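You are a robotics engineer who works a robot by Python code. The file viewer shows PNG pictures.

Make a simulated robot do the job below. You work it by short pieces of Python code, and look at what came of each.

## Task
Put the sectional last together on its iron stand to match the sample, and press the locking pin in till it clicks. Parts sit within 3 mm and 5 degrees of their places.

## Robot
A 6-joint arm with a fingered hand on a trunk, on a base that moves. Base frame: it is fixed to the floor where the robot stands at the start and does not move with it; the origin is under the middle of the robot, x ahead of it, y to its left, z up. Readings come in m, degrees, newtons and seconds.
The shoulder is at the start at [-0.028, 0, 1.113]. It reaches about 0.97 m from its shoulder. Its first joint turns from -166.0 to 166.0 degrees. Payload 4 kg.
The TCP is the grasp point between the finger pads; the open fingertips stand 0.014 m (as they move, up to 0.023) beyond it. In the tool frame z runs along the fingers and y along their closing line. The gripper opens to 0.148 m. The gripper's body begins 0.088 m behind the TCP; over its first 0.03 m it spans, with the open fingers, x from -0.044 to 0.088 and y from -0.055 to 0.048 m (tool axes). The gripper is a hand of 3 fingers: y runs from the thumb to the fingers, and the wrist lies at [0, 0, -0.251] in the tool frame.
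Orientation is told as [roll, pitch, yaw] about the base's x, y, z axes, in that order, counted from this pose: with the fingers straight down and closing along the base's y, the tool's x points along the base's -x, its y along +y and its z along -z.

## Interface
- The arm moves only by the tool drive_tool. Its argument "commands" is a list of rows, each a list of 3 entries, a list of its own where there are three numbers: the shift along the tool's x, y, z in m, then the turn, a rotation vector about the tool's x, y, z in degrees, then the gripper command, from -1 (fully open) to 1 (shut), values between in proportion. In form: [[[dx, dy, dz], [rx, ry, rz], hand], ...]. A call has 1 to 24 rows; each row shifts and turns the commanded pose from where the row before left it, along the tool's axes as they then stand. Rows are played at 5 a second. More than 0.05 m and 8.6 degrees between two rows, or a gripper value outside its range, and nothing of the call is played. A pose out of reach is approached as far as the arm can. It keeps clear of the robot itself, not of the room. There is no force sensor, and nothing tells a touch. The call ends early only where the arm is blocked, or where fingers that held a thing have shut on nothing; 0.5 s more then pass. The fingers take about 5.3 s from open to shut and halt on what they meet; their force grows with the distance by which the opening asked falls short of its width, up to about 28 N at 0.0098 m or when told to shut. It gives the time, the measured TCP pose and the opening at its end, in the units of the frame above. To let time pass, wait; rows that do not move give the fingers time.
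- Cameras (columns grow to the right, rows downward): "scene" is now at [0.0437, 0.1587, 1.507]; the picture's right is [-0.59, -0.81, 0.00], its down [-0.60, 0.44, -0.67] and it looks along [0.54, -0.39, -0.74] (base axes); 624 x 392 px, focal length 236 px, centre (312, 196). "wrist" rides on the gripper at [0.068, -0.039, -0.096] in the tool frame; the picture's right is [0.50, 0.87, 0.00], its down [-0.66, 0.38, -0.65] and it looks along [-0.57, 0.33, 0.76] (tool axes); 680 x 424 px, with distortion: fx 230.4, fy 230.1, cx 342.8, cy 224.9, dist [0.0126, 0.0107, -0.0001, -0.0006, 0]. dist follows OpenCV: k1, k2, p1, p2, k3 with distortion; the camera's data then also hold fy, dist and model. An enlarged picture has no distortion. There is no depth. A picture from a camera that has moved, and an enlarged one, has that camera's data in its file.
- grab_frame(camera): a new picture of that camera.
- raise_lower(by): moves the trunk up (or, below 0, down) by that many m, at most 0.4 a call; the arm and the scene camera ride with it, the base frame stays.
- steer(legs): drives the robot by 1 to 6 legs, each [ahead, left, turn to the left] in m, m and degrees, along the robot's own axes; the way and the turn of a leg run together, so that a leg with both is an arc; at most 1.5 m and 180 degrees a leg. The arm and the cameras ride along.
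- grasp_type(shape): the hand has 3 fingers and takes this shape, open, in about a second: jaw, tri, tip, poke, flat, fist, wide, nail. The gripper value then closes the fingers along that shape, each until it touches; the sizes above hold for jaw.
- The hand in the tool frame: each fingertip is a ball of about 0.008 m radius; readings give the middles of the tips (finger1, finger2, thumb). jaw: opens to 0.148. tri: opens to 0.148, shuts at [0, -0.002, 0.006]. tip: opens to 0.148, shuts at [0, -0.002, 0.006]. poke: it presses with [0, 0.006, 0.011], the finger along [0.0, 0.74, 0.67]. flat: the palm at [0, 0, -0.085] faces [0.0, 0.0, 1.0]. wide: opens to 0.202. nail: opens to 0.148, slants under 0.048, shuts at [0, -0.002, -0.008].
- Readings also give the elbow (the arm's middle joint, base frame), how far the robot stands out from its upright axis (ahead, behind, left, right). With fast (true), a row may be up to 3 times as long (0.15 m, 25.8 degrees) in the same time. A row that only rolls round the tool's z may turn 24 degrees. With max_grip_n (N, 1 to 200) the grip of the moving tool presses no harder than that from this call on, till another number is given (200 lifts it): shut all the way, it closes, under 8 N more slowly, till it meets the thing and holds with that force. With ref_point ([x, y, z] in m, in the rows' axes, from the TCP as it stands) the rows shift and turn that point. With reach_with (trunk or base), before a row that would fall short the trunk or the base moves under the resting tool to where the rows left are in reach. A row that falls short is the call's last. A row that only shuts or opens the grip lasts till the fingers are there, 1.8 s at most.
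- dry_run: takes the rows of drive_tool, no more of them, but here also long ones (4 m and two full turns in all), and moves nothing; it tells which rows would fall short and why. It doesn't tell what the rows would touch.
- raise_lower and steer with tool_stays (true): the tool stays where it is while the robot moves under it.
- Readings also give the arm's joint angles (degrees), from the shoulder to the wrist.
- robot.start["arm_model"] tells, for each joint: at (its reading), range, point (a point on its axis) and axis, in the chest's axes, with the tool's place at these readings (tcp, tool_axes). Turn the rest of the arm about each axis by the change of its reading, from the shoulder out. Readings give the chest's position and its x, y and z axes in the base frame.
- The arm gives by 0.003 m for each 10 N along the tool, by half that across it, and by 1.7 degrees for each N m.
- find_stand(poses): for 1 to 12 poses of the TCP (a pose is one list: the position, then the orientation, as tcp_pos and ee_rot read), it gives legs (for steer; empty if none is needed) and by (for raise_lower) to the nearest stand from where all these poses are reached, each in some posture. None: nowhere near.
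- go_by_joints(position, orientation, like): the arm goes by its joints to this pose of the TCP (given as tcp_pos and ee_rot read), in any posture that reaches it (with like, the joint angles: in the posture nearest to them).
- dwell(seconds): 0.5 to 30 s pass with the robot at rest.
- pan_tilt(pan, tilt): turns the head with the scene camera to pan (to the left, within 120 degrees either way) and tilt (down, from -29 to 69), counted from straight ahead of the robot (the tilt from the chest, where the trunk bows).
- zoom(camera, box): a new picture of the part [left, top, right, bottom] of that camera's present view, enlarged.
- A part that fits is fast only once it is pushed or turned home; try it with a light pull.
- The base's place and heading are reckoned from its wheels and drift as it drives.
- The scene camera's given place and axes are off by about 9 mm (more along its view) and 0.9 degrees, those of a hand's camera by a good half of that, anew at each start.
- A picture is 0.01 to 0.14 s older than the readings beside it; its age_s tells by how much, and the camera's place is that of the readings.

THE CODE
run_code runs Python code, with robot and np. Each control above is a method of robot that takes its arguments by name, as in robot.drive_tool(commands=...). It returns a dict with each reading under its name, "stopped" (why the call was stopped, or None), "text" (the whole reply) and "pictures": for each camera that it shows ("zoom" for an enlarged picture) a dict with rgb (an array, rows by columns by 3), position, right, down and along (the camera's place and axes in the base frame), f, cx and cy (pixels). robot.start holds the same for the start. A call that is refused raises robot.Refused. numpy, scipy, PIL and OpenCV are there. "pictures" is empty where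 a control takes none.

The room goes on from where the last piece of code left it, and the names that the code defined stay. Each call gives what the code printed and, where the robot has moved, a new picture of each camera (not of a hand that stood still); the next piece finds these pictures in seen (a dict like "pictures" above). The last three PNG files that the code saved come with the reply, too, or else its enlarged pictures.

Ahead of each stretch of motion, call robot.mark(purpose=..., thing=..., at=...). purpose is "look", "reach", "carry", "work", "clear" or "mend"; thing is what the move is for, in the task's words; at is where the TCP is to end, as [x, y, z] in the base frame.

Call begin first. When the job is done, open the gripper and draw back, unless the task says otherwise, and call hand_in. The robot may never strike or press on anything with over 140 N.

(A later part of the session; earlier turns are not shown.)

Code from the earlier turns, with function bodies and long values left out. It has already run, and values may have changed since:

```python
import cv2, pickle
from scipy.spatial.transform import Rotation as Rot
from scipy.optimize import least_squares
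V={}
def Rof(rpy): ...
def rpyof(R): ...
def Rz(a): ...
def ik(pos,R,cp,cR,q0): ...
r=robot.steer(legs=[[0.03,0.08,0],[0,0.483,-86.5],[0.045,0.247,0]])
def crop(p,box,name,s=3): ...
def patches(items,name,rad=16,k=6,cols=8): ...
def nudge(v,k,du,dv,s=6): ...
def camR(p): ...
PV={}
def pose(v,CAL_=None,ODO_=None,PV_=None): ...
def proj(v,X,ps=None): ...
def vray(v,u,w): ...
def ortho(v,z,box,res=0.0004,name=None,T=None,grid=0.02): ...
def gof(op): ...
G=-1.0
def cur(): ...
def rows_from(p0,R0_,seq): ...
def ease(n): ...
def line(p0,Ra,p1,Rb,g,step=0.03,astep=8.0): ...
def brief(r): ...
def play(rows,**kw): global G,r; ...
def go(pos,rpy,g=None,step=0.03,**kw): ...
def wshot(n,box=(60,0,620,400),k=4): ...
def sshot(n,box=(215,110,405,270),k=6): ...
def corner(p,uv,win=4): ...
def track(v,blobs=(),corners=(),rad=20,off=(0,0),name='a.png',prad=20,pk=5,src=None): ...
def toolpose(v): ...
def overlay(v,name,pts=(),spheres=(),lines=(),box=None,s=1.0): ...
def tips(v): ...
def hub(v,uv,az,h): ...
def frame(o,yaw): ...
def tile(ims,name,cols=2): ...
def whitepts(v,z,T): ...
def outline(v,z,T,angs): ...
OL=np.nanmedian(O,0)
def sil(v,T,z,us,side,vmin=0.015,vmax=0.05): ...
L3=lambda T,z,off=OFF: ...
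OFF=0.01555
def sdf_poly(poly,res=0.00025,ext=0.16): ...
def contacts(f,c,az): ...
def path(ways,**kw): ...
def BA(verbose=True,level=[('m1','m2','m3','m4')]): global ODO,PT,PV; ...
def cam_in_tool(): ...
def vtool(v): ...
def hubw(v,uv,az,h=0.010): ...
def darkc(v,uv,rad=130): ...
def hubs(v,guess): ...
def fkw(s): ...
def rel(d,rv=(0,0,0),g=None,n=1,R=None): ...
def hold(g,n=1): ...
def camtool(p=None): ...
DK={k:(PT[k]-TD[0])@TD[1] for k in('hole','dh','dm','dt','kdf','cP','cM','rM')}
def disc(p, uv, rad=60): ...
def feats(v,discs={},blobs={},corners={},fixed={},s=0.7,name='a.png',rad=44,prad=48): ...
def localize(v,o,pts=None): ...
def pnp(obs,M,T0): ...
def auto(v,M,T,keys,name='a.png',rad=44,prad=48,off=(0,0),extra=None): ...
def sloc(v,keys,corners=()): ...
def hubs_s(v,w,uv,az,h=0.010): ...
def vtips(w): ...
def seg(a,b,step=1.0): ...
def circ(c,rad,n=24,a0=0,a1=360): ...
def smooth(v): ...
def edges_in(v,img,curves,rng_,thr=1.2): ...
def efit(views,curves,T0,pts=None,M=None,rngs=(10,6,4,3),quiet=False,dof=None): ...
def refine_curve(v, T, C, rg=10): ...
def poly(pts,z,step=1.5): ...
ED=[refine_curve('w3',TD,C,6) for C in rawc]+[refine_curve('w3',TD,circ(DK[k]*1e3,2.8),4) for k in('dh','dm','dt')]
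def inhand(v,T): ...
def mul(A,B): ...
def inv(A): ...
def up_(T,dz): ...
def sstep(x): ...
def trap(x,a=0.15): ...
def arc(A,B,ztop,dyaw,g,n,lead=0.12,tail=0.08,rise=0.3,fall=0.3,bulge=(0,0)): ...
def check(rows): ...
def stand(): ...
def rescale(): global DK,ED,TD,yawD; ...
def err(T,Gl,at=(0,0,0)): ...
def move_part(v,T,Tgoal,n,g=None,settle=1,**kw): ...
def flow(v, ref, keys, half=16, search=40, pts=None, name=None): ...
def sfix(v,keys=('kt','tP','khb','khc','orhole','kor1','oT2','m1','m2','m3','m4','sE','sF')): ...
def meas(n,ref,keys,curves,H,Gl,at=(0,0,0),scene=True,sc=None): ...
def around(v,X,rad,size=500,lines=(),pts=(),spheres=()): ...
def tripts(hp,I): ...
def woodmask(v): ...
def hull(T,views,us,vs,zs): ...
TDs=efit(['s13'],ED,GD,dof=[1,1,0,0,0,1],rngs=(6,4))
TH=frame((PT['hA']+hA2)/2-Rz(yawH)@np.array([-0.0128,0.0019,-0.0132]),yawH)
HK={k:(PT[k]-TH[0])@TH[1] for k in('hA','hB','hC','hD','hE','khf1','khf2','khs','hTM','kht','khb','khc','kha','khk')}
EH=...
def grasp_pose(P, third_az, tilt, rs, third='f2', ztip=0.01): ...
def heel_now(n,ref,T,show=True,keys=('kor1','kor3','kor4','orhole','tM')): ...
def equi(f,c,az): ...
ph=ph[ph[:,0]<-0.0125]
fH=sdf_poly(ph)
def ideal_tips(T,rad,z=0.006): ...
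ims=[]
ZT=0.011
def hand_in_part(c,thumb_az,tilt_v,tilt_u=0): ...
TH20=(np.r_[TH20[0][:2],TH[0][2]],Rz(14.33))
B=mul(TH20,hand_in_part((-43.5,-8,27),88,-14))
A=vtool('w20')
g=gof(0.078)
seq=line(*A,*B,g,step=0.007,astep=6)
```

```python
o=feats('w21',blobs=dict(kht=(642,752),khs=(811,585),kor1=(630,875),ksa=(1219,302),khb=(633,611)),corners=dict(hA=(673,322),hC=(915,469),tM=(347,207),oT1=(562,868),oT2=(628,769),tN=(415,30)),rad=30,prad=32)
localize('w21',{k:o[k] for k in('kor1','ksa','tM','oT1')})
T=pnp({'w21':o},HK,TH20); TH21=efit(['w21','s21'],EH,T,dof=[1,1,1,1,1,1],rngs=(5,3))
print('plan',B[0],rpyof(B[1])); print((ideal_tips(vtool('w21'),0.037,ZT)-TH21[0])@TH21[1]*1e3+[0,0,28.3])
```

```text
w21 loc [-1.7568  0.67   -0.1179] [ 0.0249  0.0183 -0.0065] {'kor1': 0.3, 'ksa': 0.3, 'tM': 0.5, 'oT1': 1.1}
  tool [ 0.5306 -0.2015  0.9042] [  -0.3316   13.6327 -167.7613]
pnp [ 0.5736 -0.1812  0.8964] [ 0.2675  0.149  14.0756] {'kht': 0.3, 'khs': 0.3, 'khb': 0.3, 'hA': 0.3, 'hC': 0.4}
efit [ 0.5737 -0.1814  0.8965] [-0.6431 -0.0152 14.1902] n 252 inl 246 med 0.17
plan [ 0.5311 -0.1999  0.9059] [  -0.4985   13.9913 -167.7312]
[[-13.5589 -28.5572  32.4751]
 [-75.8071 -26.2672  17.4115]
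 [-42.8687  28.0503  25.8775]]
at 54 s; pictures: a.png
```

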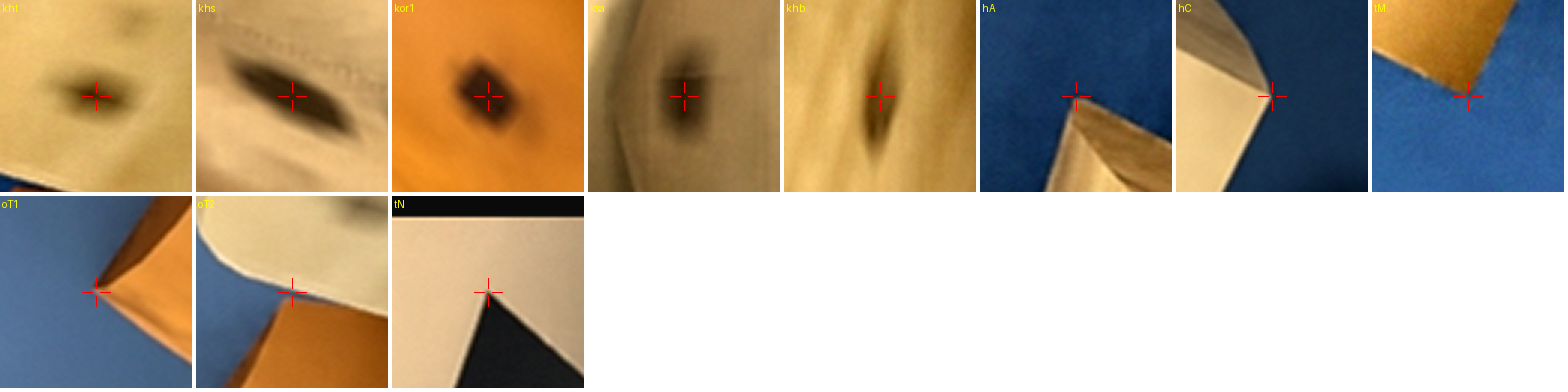

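```python
play(rel([0.0008,0.001,0.002],g=1.0)+hold(1.0),max_grip_n=14)
wshot('w22'); localize('w22',flow('w22','w21',['kor1','ksa','tM','oT1'],search=30)); sshot('s22'); sfix('s22',('kt','tP','m3','m4','sE','sF'))
overlay('w22','b.png',lines=[C@TH21[1].T+TH21[0] for C in EH],s=0.7); overlay('s22','c.png',lines=[C@TH21[1].T+TH21[0] for C in EH],box=(520,200,920,520),s=3.5)
```

```text
t 54.4 tcp [0.534, -0.1996, 0.9067] [-0.4, 13.6, -167.8] open 0.057 stopped None 
 tips [[0.0326, 0.0199, 0.0066], [-0.0335, 0.0185, 0.0063], [-0.0003, -0.0361, 0.0058]] radii [38.2 38.3 36.1] 
 q [11.6, 41.3, 0.0, 77.7, 16.5, 59.4, -30.6] chest [0.5705, 0.4173, 1.1176] {"joints allow a turn about the tool's z of": [200.0, -140.0]}
w22 loc [-1.1655 -0.1103 -0.3599] [-0.0027  0.0338  0.0103] {'kor1': 0.2, 'ksa': 0.1, 'tM': 0.2, 'oT1': 0.0}
  tool [ 0.5311 -0.2     0.9067] [  -0.3615   13.6402 -167.8456]
s22 loc [-0.0743 -0.0119 -0.0169] [-0.0026  0.0135  0.0077] {'kt': 0.2, 'tP': 0.1, 'm3': 0.2, 'm4': 0.1, 'sE': 0.1, 'sF': 0.1}
at 54 s; pictures: scene, wrist, b.png, c.png
```

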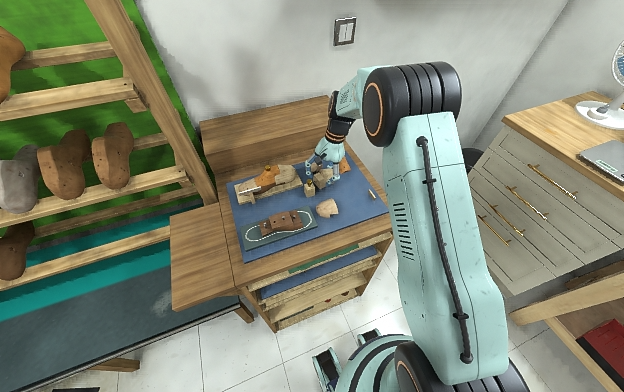

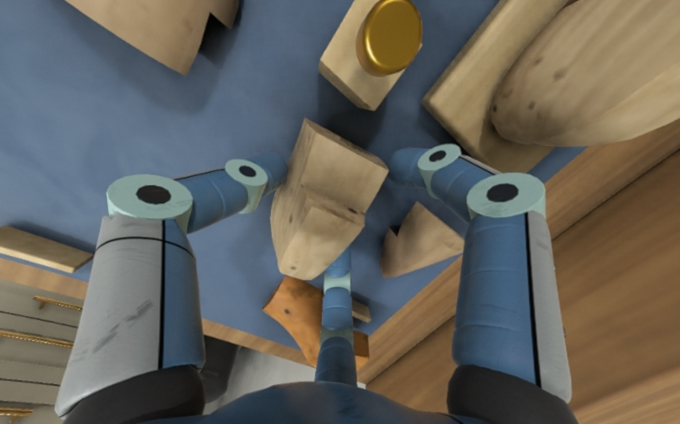

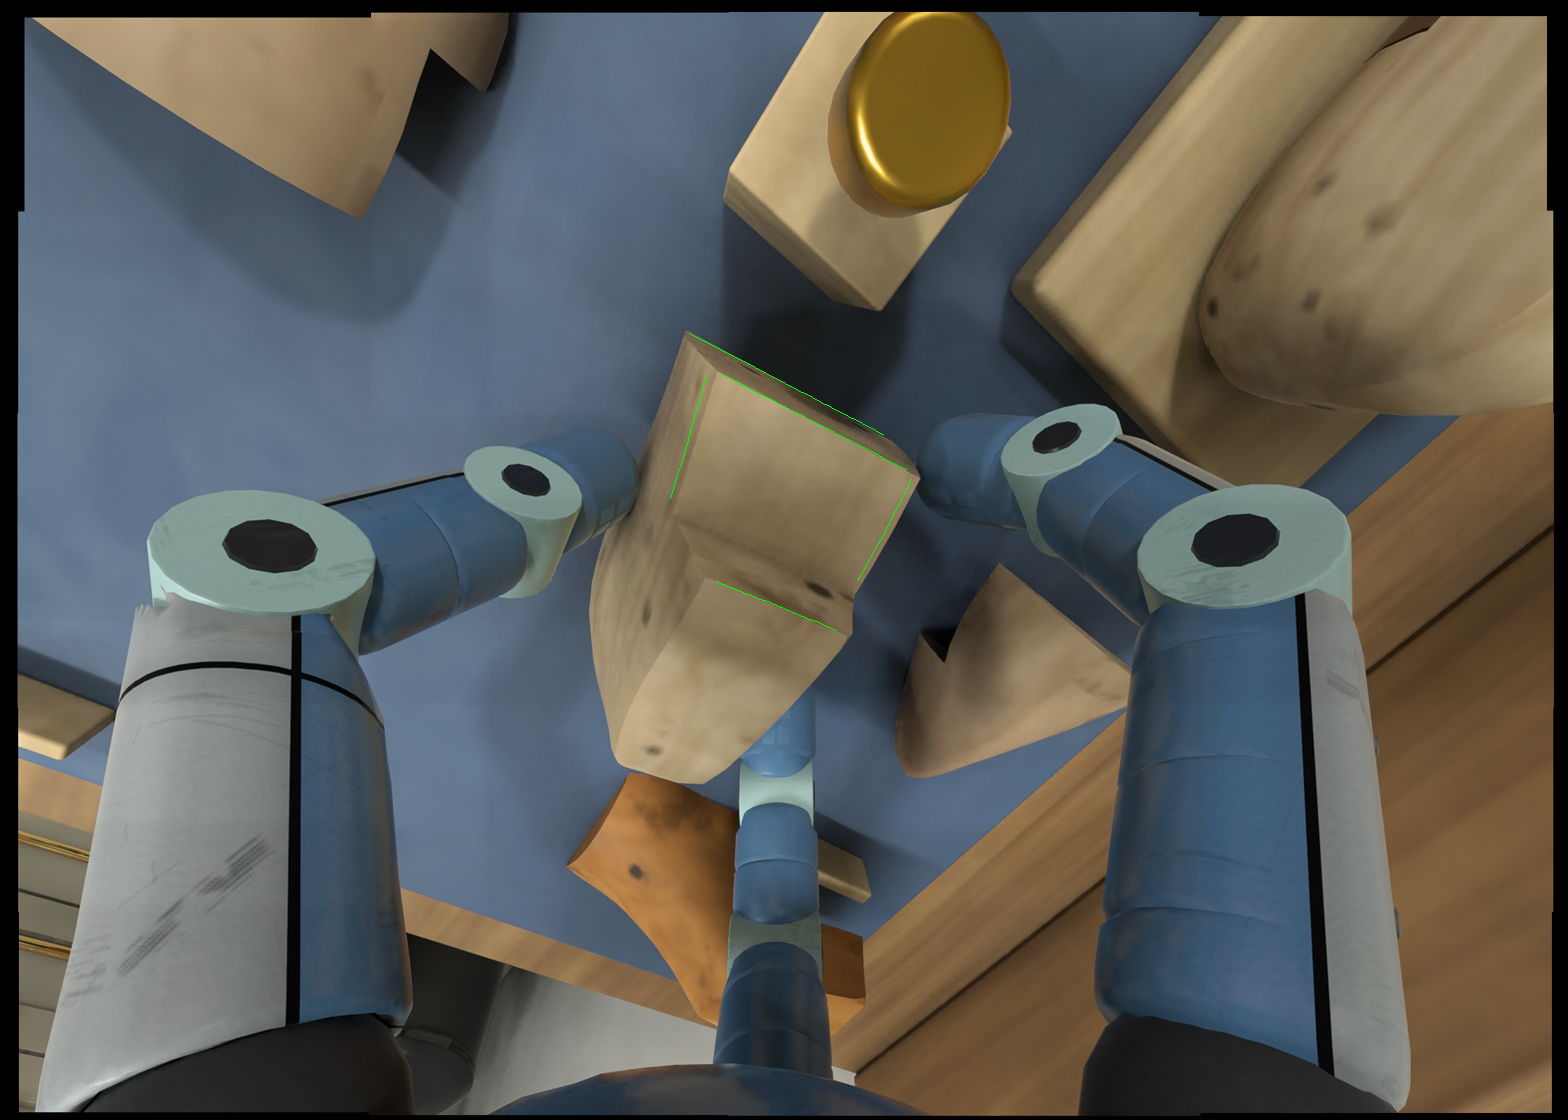

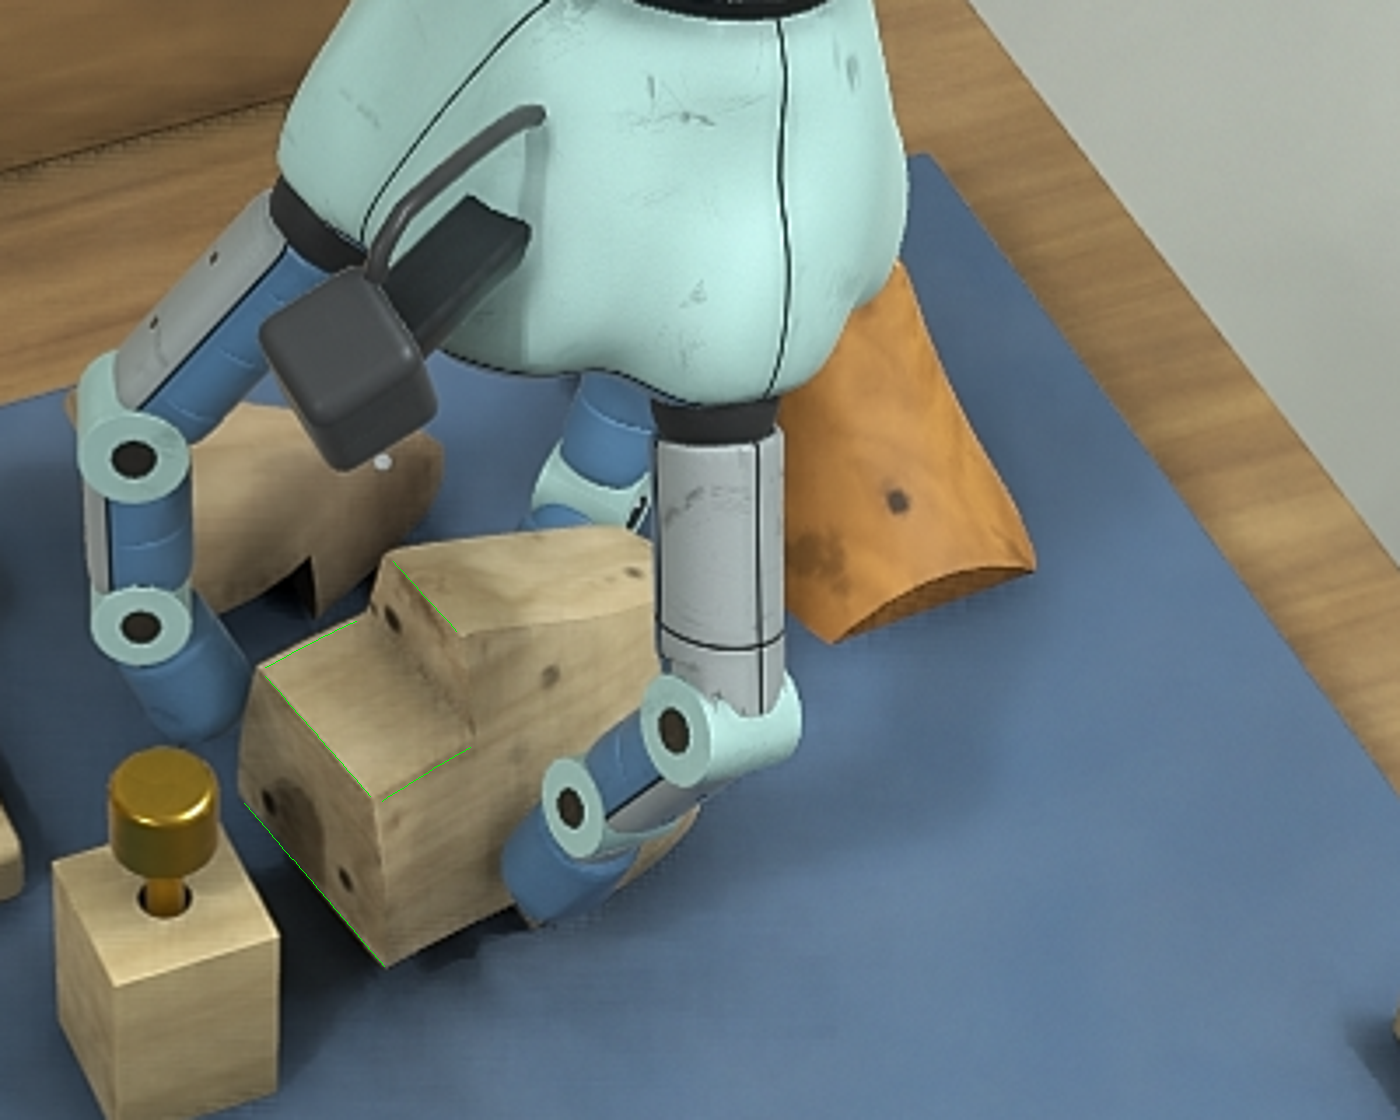

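```python
for i in range(3): play(hold(1.0))
wshot('w23'); localize('w23',flow('w23','w21',['kor1','ksa','tM','oT1'],search=30)); sshot('s23'); sfix('s23',('kt','tP','m3','m4','sE','sF'))
overlay('w23','b.png',lines=[C@TH21[1].T+TH21[0] for C in EH],s=0.7); overlay('s23','c.png',lines=[C@TH21[1].T+TH21[0] for C in EH],box=(520,200,920,520),s=3.5)
```

```text
t 55.1 tcp [0.5338, -0.1999, 0.9072] [-0.4, 13.5, -167.8] open 0.0506 stopped None 
 tips [[0.0208, 0.0173, 0.0037], [-0.0241, 0.0187, 0.0035], [0.0003, -0.0336, 0.0065]] radii [27.1 30.5 33.6] 
 q [11.6, 41.2, 0.0, 77.7, 16.5, 59.4, -30.6] chest [0.5704, 0.4173, 1.1176] {"joints allow a turn about the tool's z of": [200.0, -140.0]}
t 55.5 tcp [0.5339, -0.2001, 0.9072] [-0.3, 13.5, -167.8] open 0.051 stopped None 
 tips [[0.0205, 0.0166, 0.0035], [-0.0231, 0.0181, 0.004], [0.0, -0.0354, 0.0059]] radii [26.4 29.3 35.4] 
 q [11.6, 41.2, 0.0, 77.7, 16.5, 59.3, -30.7] chest [0.5704, 0.4172, 1.1176] {"joints allow a turn about the tool's z of": [200.0, -140.0]}
t 56.2 tcp [0.5342, -0.2, 0.9072] [-0.3, 13.6, -167.8] open 0.0512 stopped None 
 tips [[0.0207, 0.0147, 0.0042], [-0.0231, 0.0166, 0.0039], [0.0006, -0.0362, 0.0062]] radii [25.4 28.4 36.2] 
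 q [11.6, 41.2, 0.0, 77.7, 16.6, 59.3, -30.7] chest [0.5705, 0.4172, 1.1176] {"joints allow a turn about the tool's z of": [200.0, -140.0]}
w23 loc [-0.7249 -0.8637  0.4012] [-0.0569  0.0425 -0.0171] {'kor1': 0.4, 'ksa': 0.1, 'tM': 0.2, 'oT1': 0.1}
  tool [ 0.5313 -0.2005  0.9072] [  -0.3017   13.6327 -167.818 ]
s23 loc [-0.0811  0.0124  0.0117] [-0.0018  0.0169  0.011 ] {'kt': 0.1, 'tP': 0.1, 'm3': 0.2, 'm4': 0.1, 'sE': 0.1, 'sF': 0.1}
at 56 s; pictures: scene, wrist, b.png, c.png
```

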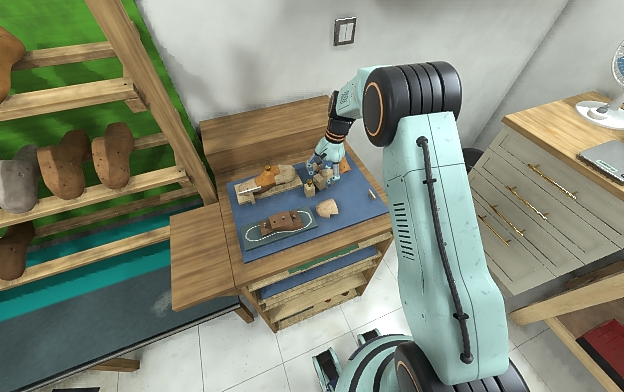

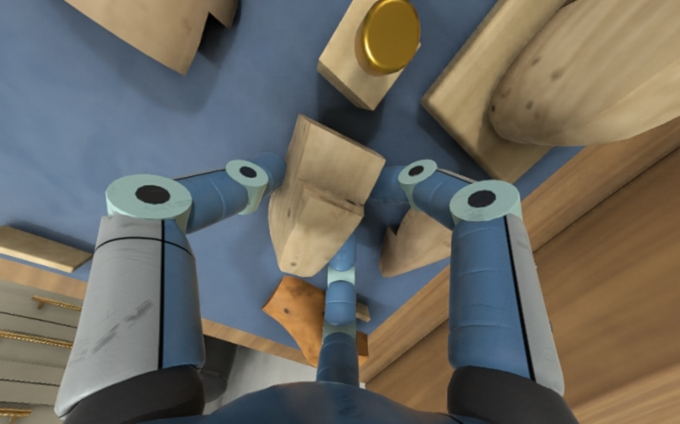

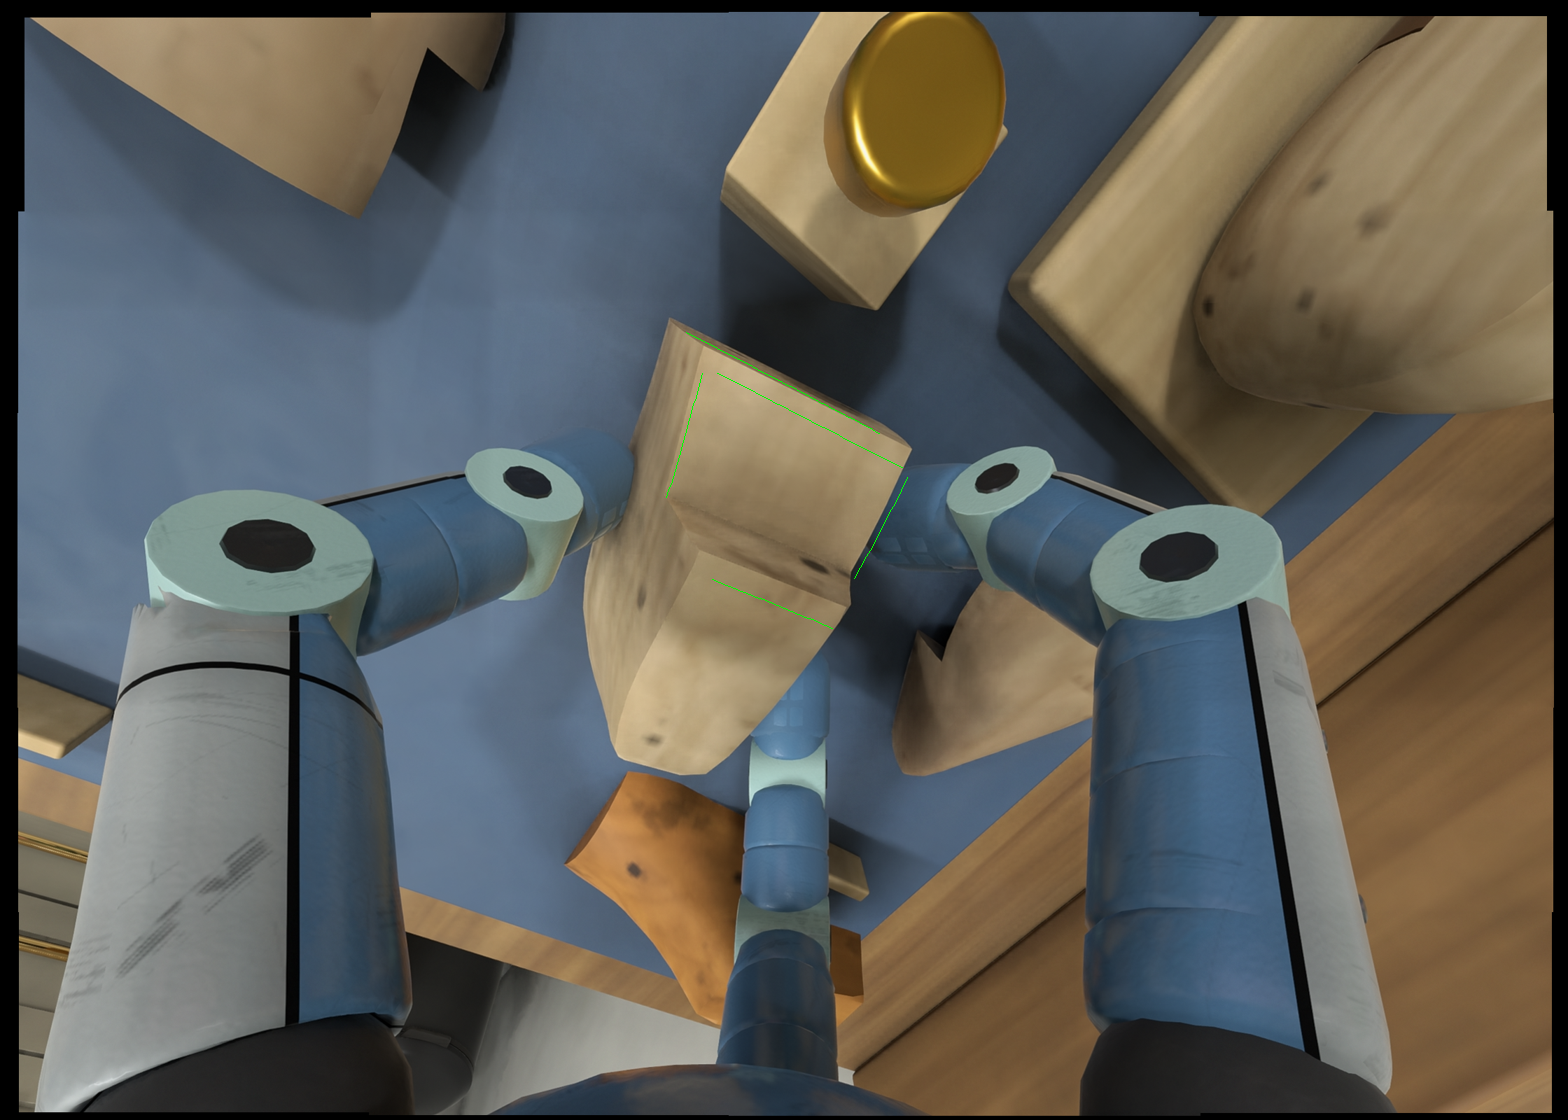

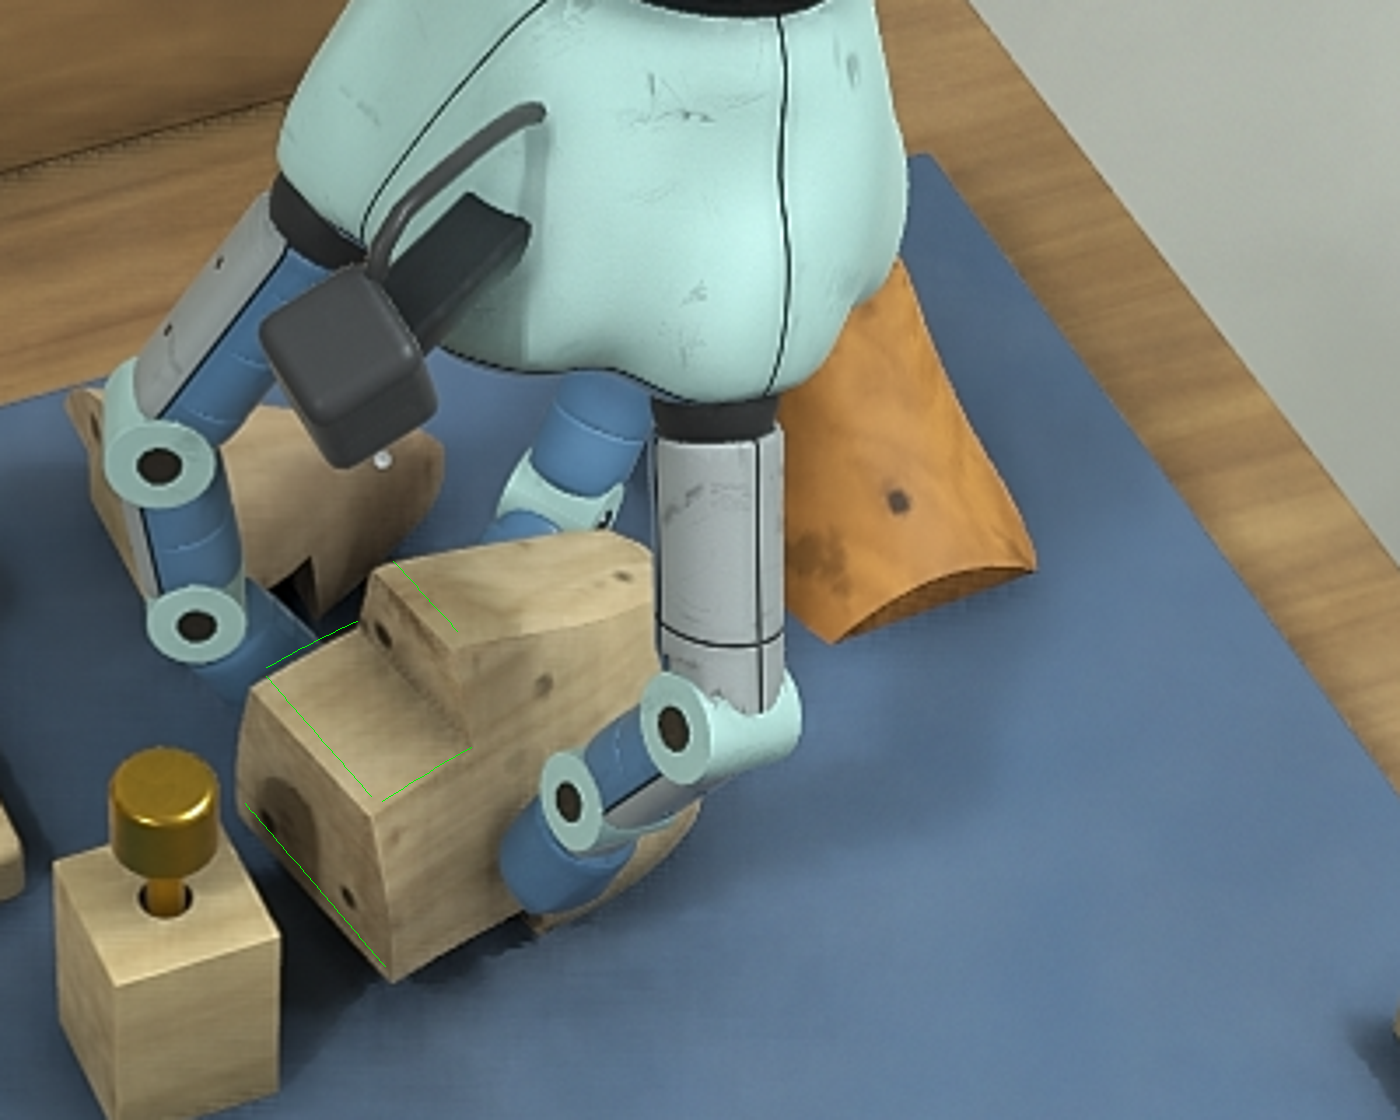

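```python
o=feats('w23',blobs=dict(kht=(653,739),khs=(815,566),khb=(641,595)),corners=dict(hA=(670,318),hC=(911,448)),rad=30,prad=32)
T=pnp({'w23':o},HK,TH21); TH23=efit(['w23','s23'],EH,T,pts={'w23':o},M=HK,rngs=(5,3)); HH=inhand('w23',TH23)
robot.mark(purpose='carry',thing='heel piece of the last',at=[0.777,-0.055,0.921])
play(rel([0,0,0.004])+rel([-0.001,0,0.005])+rel([-0.001,0,0.005])+hold(G))
def held(n,ref,Tref,M,keys,curves,stat,sref=None,skeys=('kt','tP','m3','m4','sE','sF'),search=40,scurves=None,box=(520,200,920,520)):
    w,s='w%d'%n,'s%d'%n
    if w not in V: wshot(w); sshot(s)
    sfix(s,skeys)
    if stat: localize(w,flow(w,sref or ref,stat,search=30))
    o={}
    for k in keys:
        uv=proj(ref,Tref[1]@M[k]+Tref[0]); c=np.floor(uv).astype(int); h=22
        tp=V[ref]['rgb'][c[1]-h:c[1]+h+1,c[0]-h:c[0]+h+1]; ww=V[w]['rgb'][max(c[1]-h-search,0):c[1]+h+search+1,c[0]-h-search:c[0]+h+search+1]
        m=cv2.matchTemplate(ww,tp,cv2.TM_CCOEFF_NORMED); j,i=np.unravel_index(m.argmax(),m.shape)
        if m.max()>0.6: o[k]=(uv[0]+i-search,uv[1]+j+max(c[1]-h-search,0)+h-c[1])
    T=mul(vtool(w),mul(inv(vtool(ref)),Tref))
    if len(o)>=3: T=pnp({w:o},M,T)
    T=efit([w,s],{w:curves,s:scurves or curves},T,rngs=(8,5,3)); H=inhand(w,T)
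    overlay(w,'b.png',lines=[C@T[1].T+T[0] for C in curves],s=0.7); overlay(s,'c.png',lines=[C@T[1].T+T[0] for C in (scurves or curves)],box=box,s=3)
    return T,H
TH24,HH=held(24,'w23',TH23,HK,['kht','khs','khb','hA','hC'],EH,['kor1','ksa','tM','oT1'],'w21')
print((vtips('w24')-TH24[0])@TH24[1]*1e3+[0,0,28.3-5])
```

```text
pnp [ 0.575  -0.1791  0.8949] [ 1.1273  2.2382 15.0672] {'kht': 0.3, 'khs': 0.6, 'khb': 0.6, 'hA': 0.3, 'hC': 0.3}
efit [ 0.5751 -0.1792  0.8951] [ 0.2285  1.95   15.2799] n 262 inl 256 med 0.15
in hand [ 43.045  -11.4194  23.0209] [   0.6734   15.5788 -176.8699]
t 57.4 tcp [0.5304, -0.1988, 0.9198] [-0.4, 13.6, -167.8] open 0.0514 stopped None 
 tips [[0.0222, 0.0145, 0.0041], [-0.0238, 0.0156, 0.0036], [0.0006, -0.0362, 0.0062]] radii [26.5 28.5 36.2] 
 q [11.9, 40.1, 0.0, 77.4, 16.3, 60.8, -30.4] chest [0.5705, 0.4172, 1.1176] {"joints allow a turn about the tool's z of": [200.0, -140.0]}
s24 loc [-0.099  0.018 -0.011] [0.0027 0.0187 0.0075] {'kt': 0.1, 'tP': 0.1, 'm3': 0.2, 'm4': 0.2, 'sE': 0.1, 'sF': 0.0}
w24 loc [-1.7857  0.5874 -0.679 ] [0.0487 0.0211 0.049 ] {'kor1': 0.4, 'ksa': 0.1, 'tM': 0.3, 'oT1': 0.7}
  tool [ 0.5291 -0.1997  0.9201] [  -0.4048   13.5976 -167.8515]
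pnp [ 0.5727 -0.1782  0.9078] [ 1.5999  1.3627 15.1235] {'kht': 0.7, 'khs': 0.6, 'khb': 0.5, 'hA': 0.1, 'hC': 0.6}
efit [ 0.5727 -0.1782  0.9076] [ 1.4047  1.3036 15.1257] n 252 inl 245 med 0.16
in hand [ 42.9195 -11.657   23.3648] [   1.7103   14.9037 -177.0276]
[[-26.2611 -24.6498  36.9879]
 [-70.8376 -23.7023  25.608 ]
 [-44.0257  26.873   28.5452]]
at 57 s; pictures: scene, wrist, a.png, b.png, c.png
```

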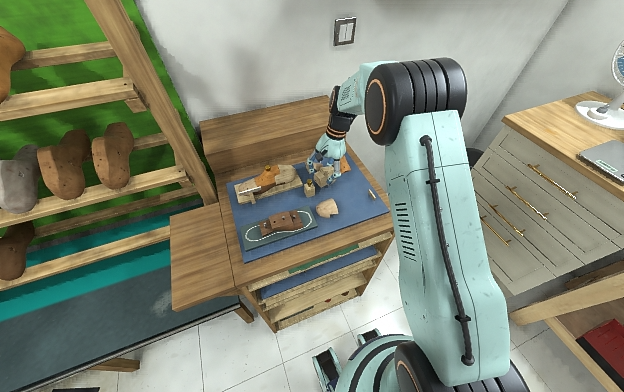

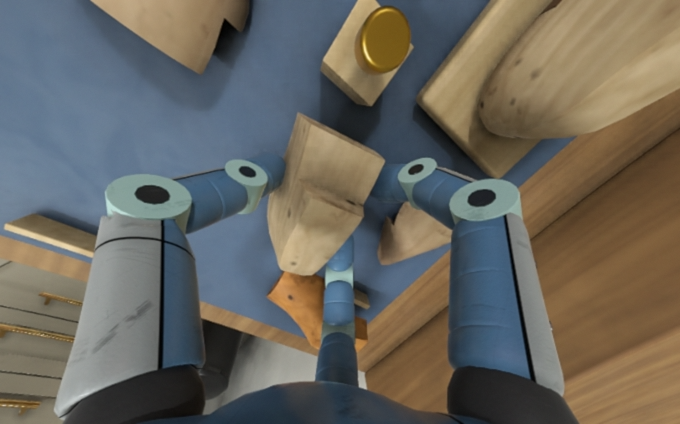

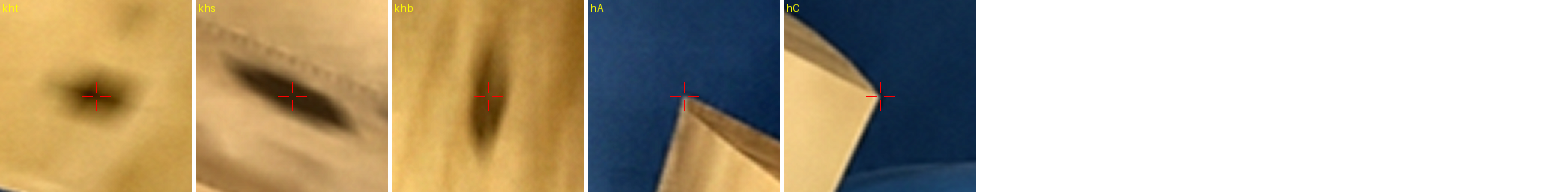

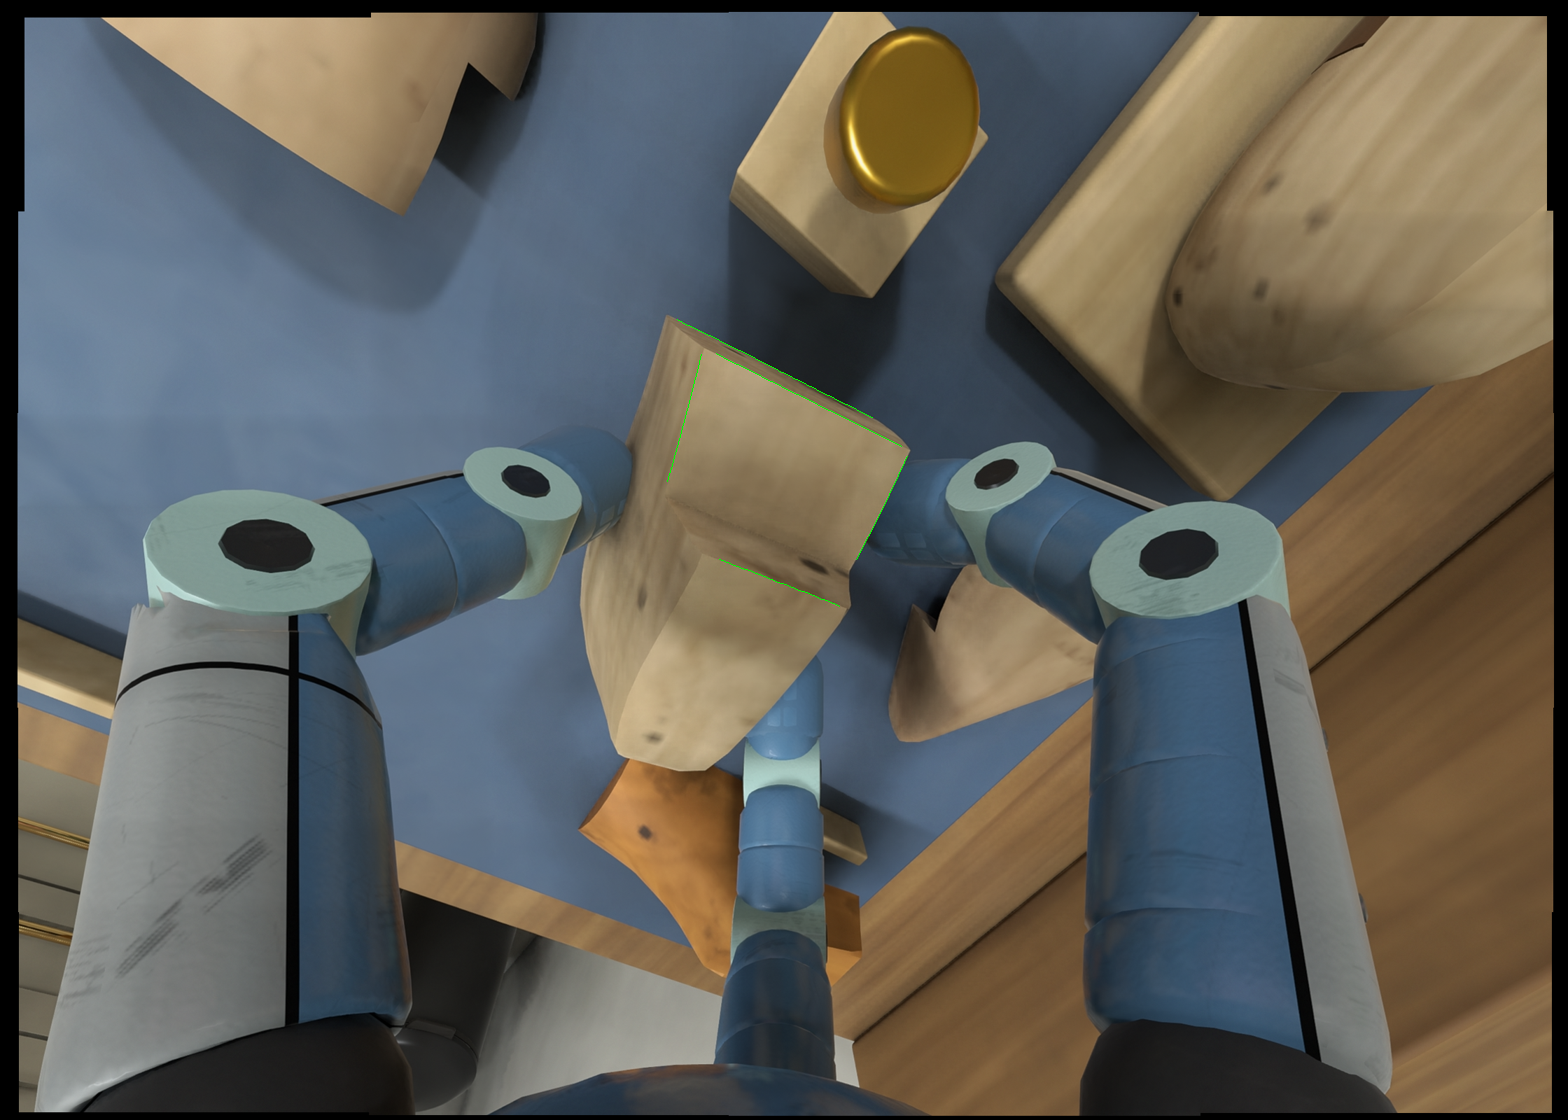

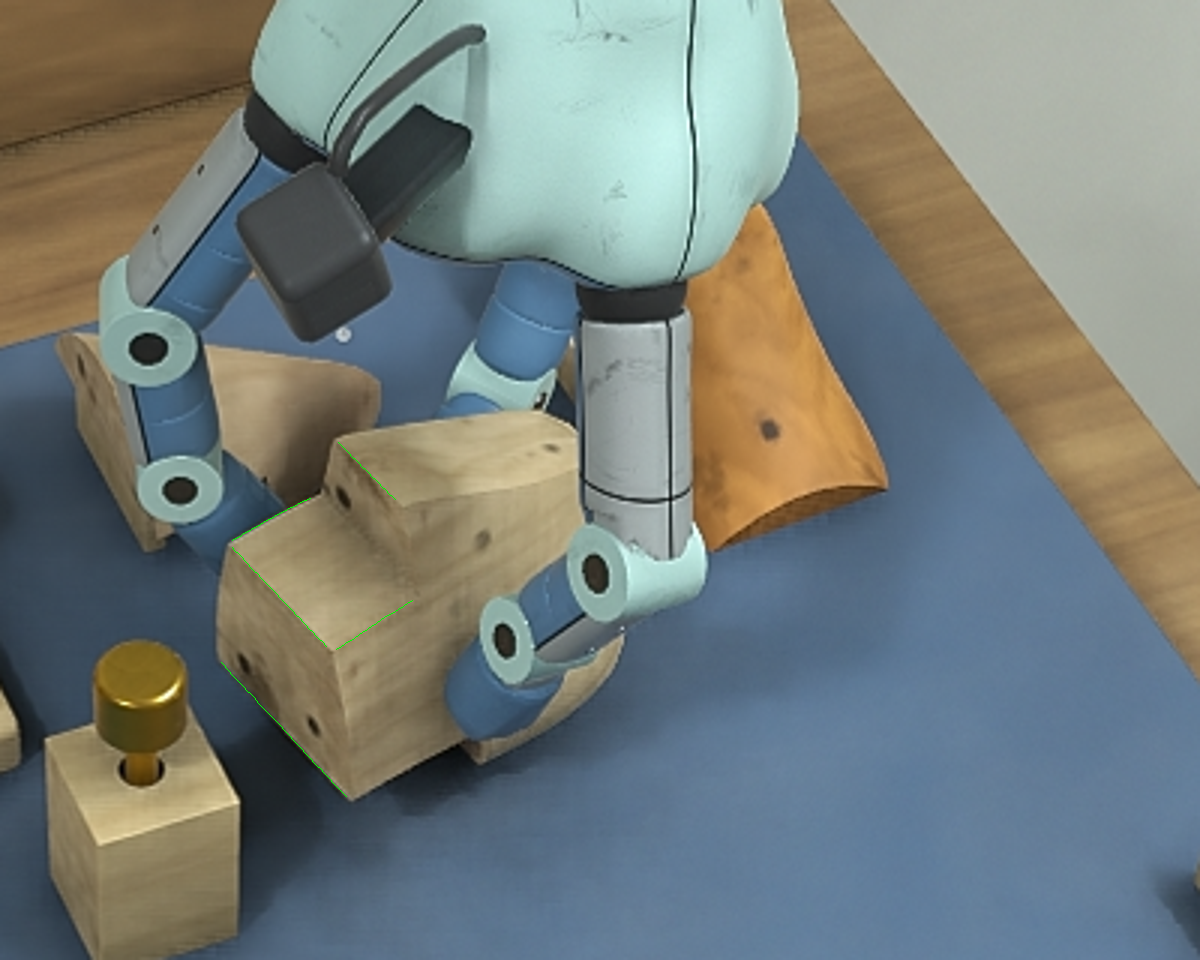

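```python
GH=TDs; A=vtool('w24'); B=mul((GH[0]+GH[1]@np.array([-0.002,0,0.034]),GH[1]),inv(HH)); print(B[0],rpyof(B[1]))
seq=arc(A,B,0.998,168,1.0,34,lead=0.2,tail=0.06,rise=0.28,fall=0.25,bulge=(-0.02,0.03)); rows=rows_from(*A,seq); check(rows)
def joints_along(seq):
    q=np.array(r['joint angles']); cR=np.array(r['chest axes']).T; cp=np.array(r['chest position']); Q=[]
    for p,R,*_ in seq: q,e=ik(p,R,cp,cR,q); Q.append(np.r_[q,e])
    Q=np.array(Q); print('min',np.round(Q.min(0),1),'max',np.round(Q.max(0),3),'end',np.round(Q[-1],1)); return Q
joints_along(seq+[mul(GH,inv(HH))])
print(robot.dry_run(commands=rows_from(*A,seq[1::2]+[(*mul(GH,inv(HH)),1.0)]))['text'])
```

```text
[ 0.7825 -0.0532  0.9566] [ 0.9772 14.9682  0.5395]
34 rows; max step 0.01580610082787263 max turn 7.858455372300517
min [ -30.4   23.4    0.    74.1  -20.2   54.3 -136.3    0. ] max [ 12.243  40.284   0.     99.33   16.181  71.737 -28.54    0.   ] end [ -29.9   29.9    0.    99.3  -20.2   54.3 -134.7    0. ]
every row is in reach
fingertips at the last pose, as now bent (base frame): [[0.761, -0.038, 0.926], [0.806, -0.036, 0.914], [0.782, -0.088, 0.918]]
at 57 s; pictures: scene, wrist
```

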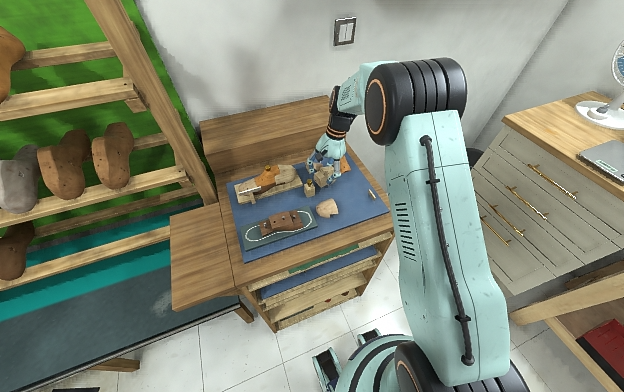

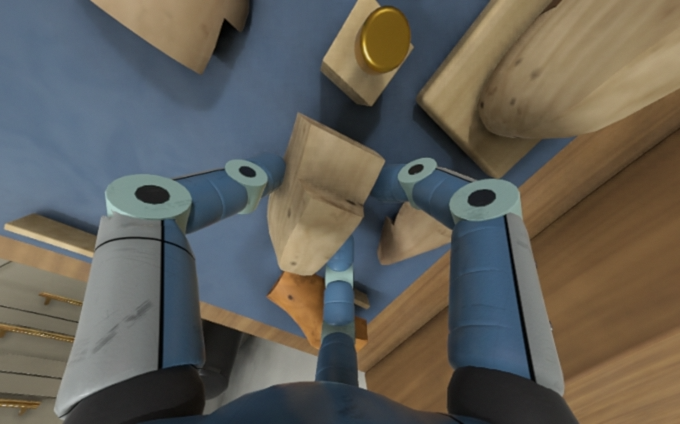

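```python
robot.mark(purpose='carry',thing='heel piece of the last',at=[float(a) for a in mul(GH,inv(HH))[0]])
play(rows+hold(G))
wshot('w25'); Tp=mul(vtool('w25'),HH)
overlay('w25','b.png',lines=[C@Tp[1].T+Tp[0] for C in EH]+[C@TDs[1].T+TDs[0] for C in ED],s=0.7)
```

```text
t 65.0 tcp [0.7851, -0.0522, 0.9585] [1.1, 14.9, 0.5] open 0.0516 stopped None 
 tips [[0.0229, 0.0143, 0.004], [-0.0238, 0.0156, 0.0036], [0.0006, -0.0362, 0.0062]] radii [27.  28.5 36.2] 
 q [-30.5, 26.8, 0.0, 97.9, -18.8, 58.7, -136.1] chest [0.5705, 0.4172, 1.1176] {"joints allow a turn about the tool's z of": [300.0, -30.0]}
at 65 s; pictures: scene, wrist, b.png
```

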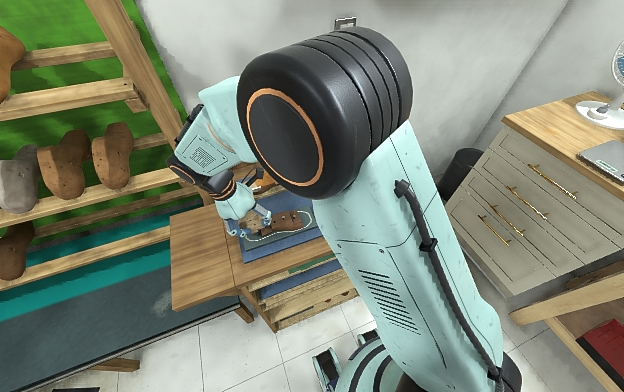

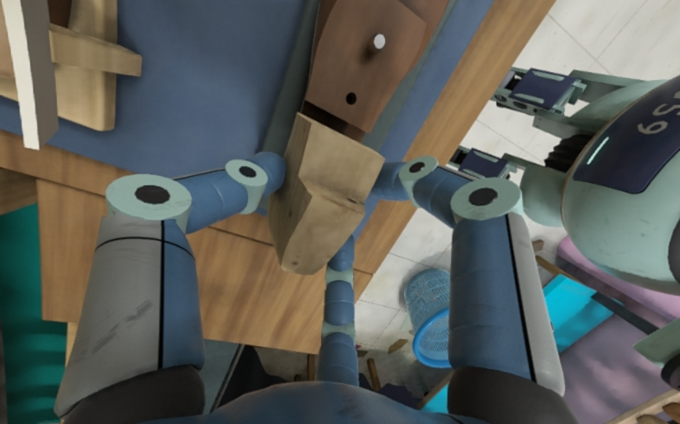

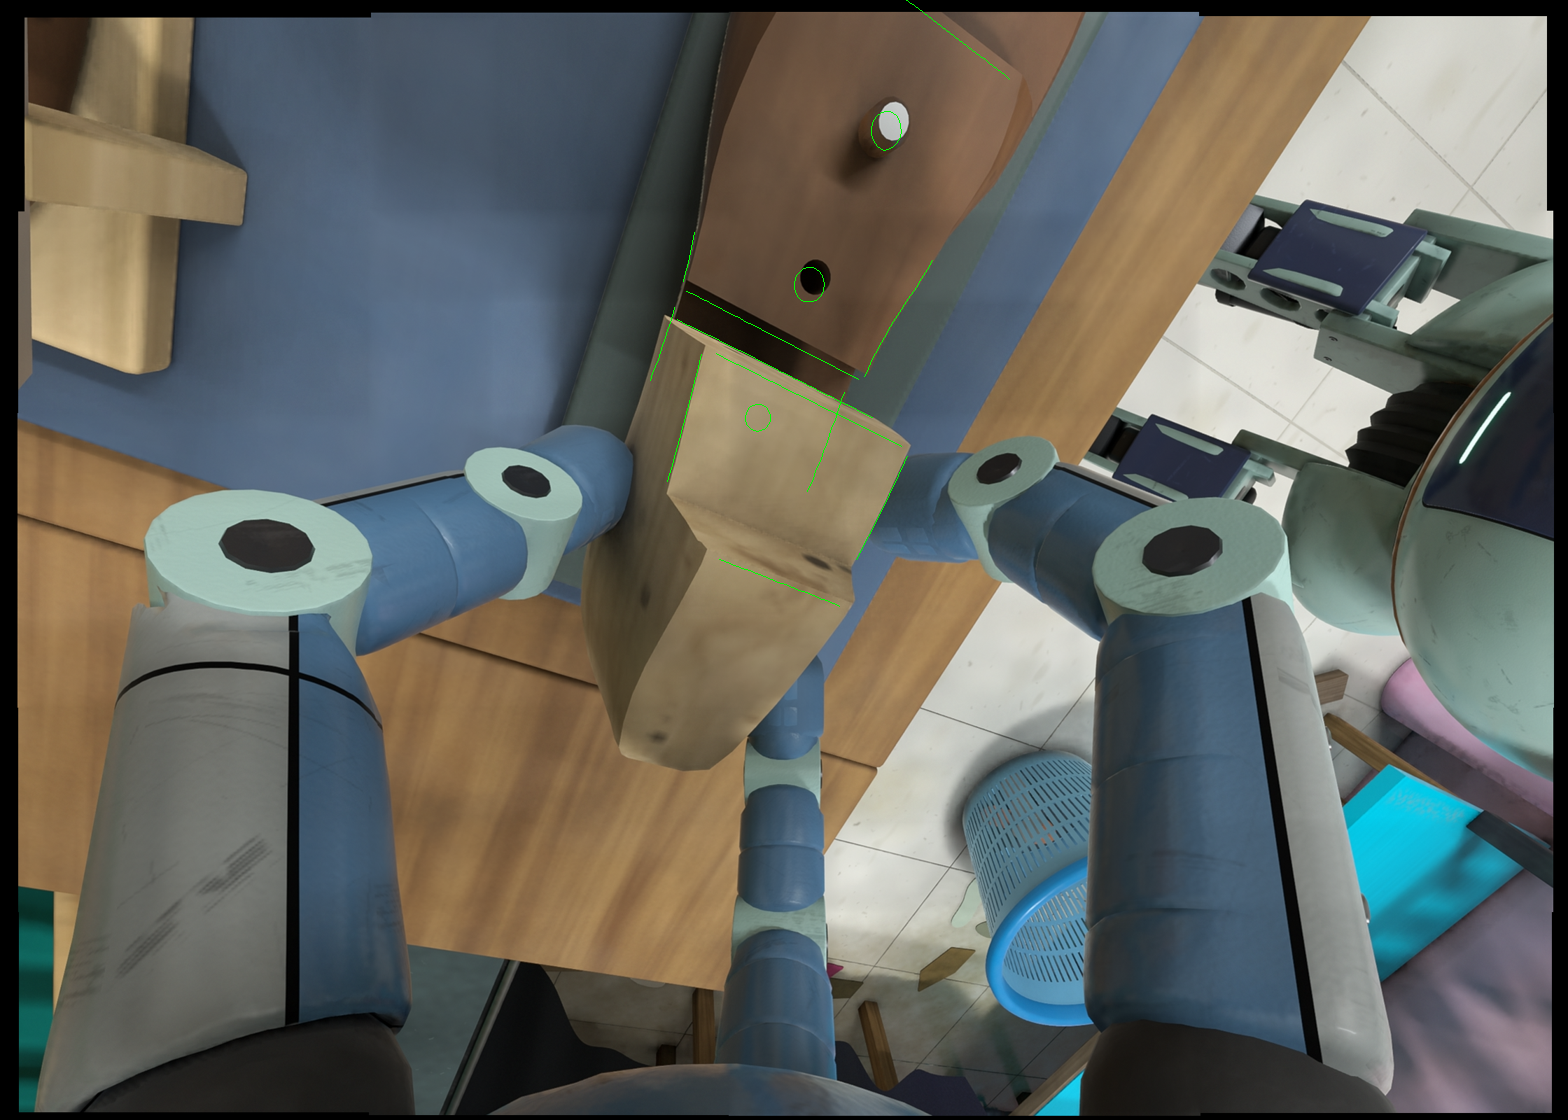

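```python
def eloc(v,curves,T,pts=None,M=None,rngs=(14,8,4,3)):
    if pts:
        f=lambda x:np.concatenate([proj(v,T[1]@M[k]+T[0]+x)-pts[k] for k in pts]+[x/0.002]); x=least_squares(f,np.zeros(3),x_scale=1e-3).x
    else: x=np.zeros(3)
    T2=efit([v],curves,(T[0]+x,T[1]),dof=[1,1,1 if V[v]['cam']=='wrist' else 0,0,0,0],rngs=rngs)
    PV[v]=PV.get(v,np.zeros(6)).copy(); PV[v][:3]+=T[0]-T2[0]; print(v,'eloc',PV[v][:3]*1e3)
o=feats('w25',discs=dict(dm=(893,121)),blobs=dict(hole=(814,277),kht=(659,737),khs=(818,562),khb=(645,596)),corners=dict(hA=(667,316),hC=(910,444),hD=(667,492),hB=(704,346)),rad=30,prad=32)
eloc('w25',ED,TDs,{k:o[k] for k in('dm','hole')},DK,rngs=(6,4,3))
T=pnp({'w25':{k:o[k] for k in o if k!='hD'}},HK,Tp); err(T,GH,(-0.0287,0,-0.0132))
sshot('s25',(215,150,330,270)); eloc('s25',[ED[1],ED[2],ED[9],ED[10]],TDs,rngs=(8,4))
EHs=[EH[0],EH[1],EH[2],ED[5]]
TH25=efit(['w25'],EH,T,pts={'w25':{k:o[k] for k in('kht','khs','khb','hA','hC')}},M=HK,rngs=(4,3)); HH=inhand('w25',TH25); err(TH25,GH,(-0.0287,0,-0.0132))
overlay('s25','c.png',lines=[C@TH25[1].T+TH25[0] for C in EHs]+[C@TDs[1].T+TDs[0] for C in ED],box=(30,230,500,620),s=3)
```

```text
efit [ 0.7312 -0.0645  0.9107] [   0.        0.     -176.8403] n 142 inl 135 med 0.14
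w25 eloc [ 1.8886 -0.4956  0.2831]
pnp [ 0.7386 -0.0665  0.9477] [  -0.4209    0.5967 -175.2898] {'kht': 2.5, 'khs': 3.3, 'khb': 3.2, 'hA': 1.4, 'hC': 6.1, 'hB': 46.9}
offset mm [ 5.6016 -0.6672 37.0354] deg [ 0.4609 -0.5665  1.5526]
efit [ 0.7334 -0.065   0.911 ] [   0.        0.     -176.8403] n 138 inl 138 med 0.13
s25 eloc [-0.2871  0.0267  0.    ]
efit [ 0.739  -0.0662  0.9474] [   0.2005    1.4935 -176.2519] n 126 inl 97 med 0.40
in hand [ 43.3158 -12.6045  22.9972] [   2.1559   16.2004 -176.284 ]
offset mm [ 6.1817 -0.9465 37.17  ] deg [-0.1101 -1.5029  0.5857]
at 65 s; pictures: a.png, c.png
```

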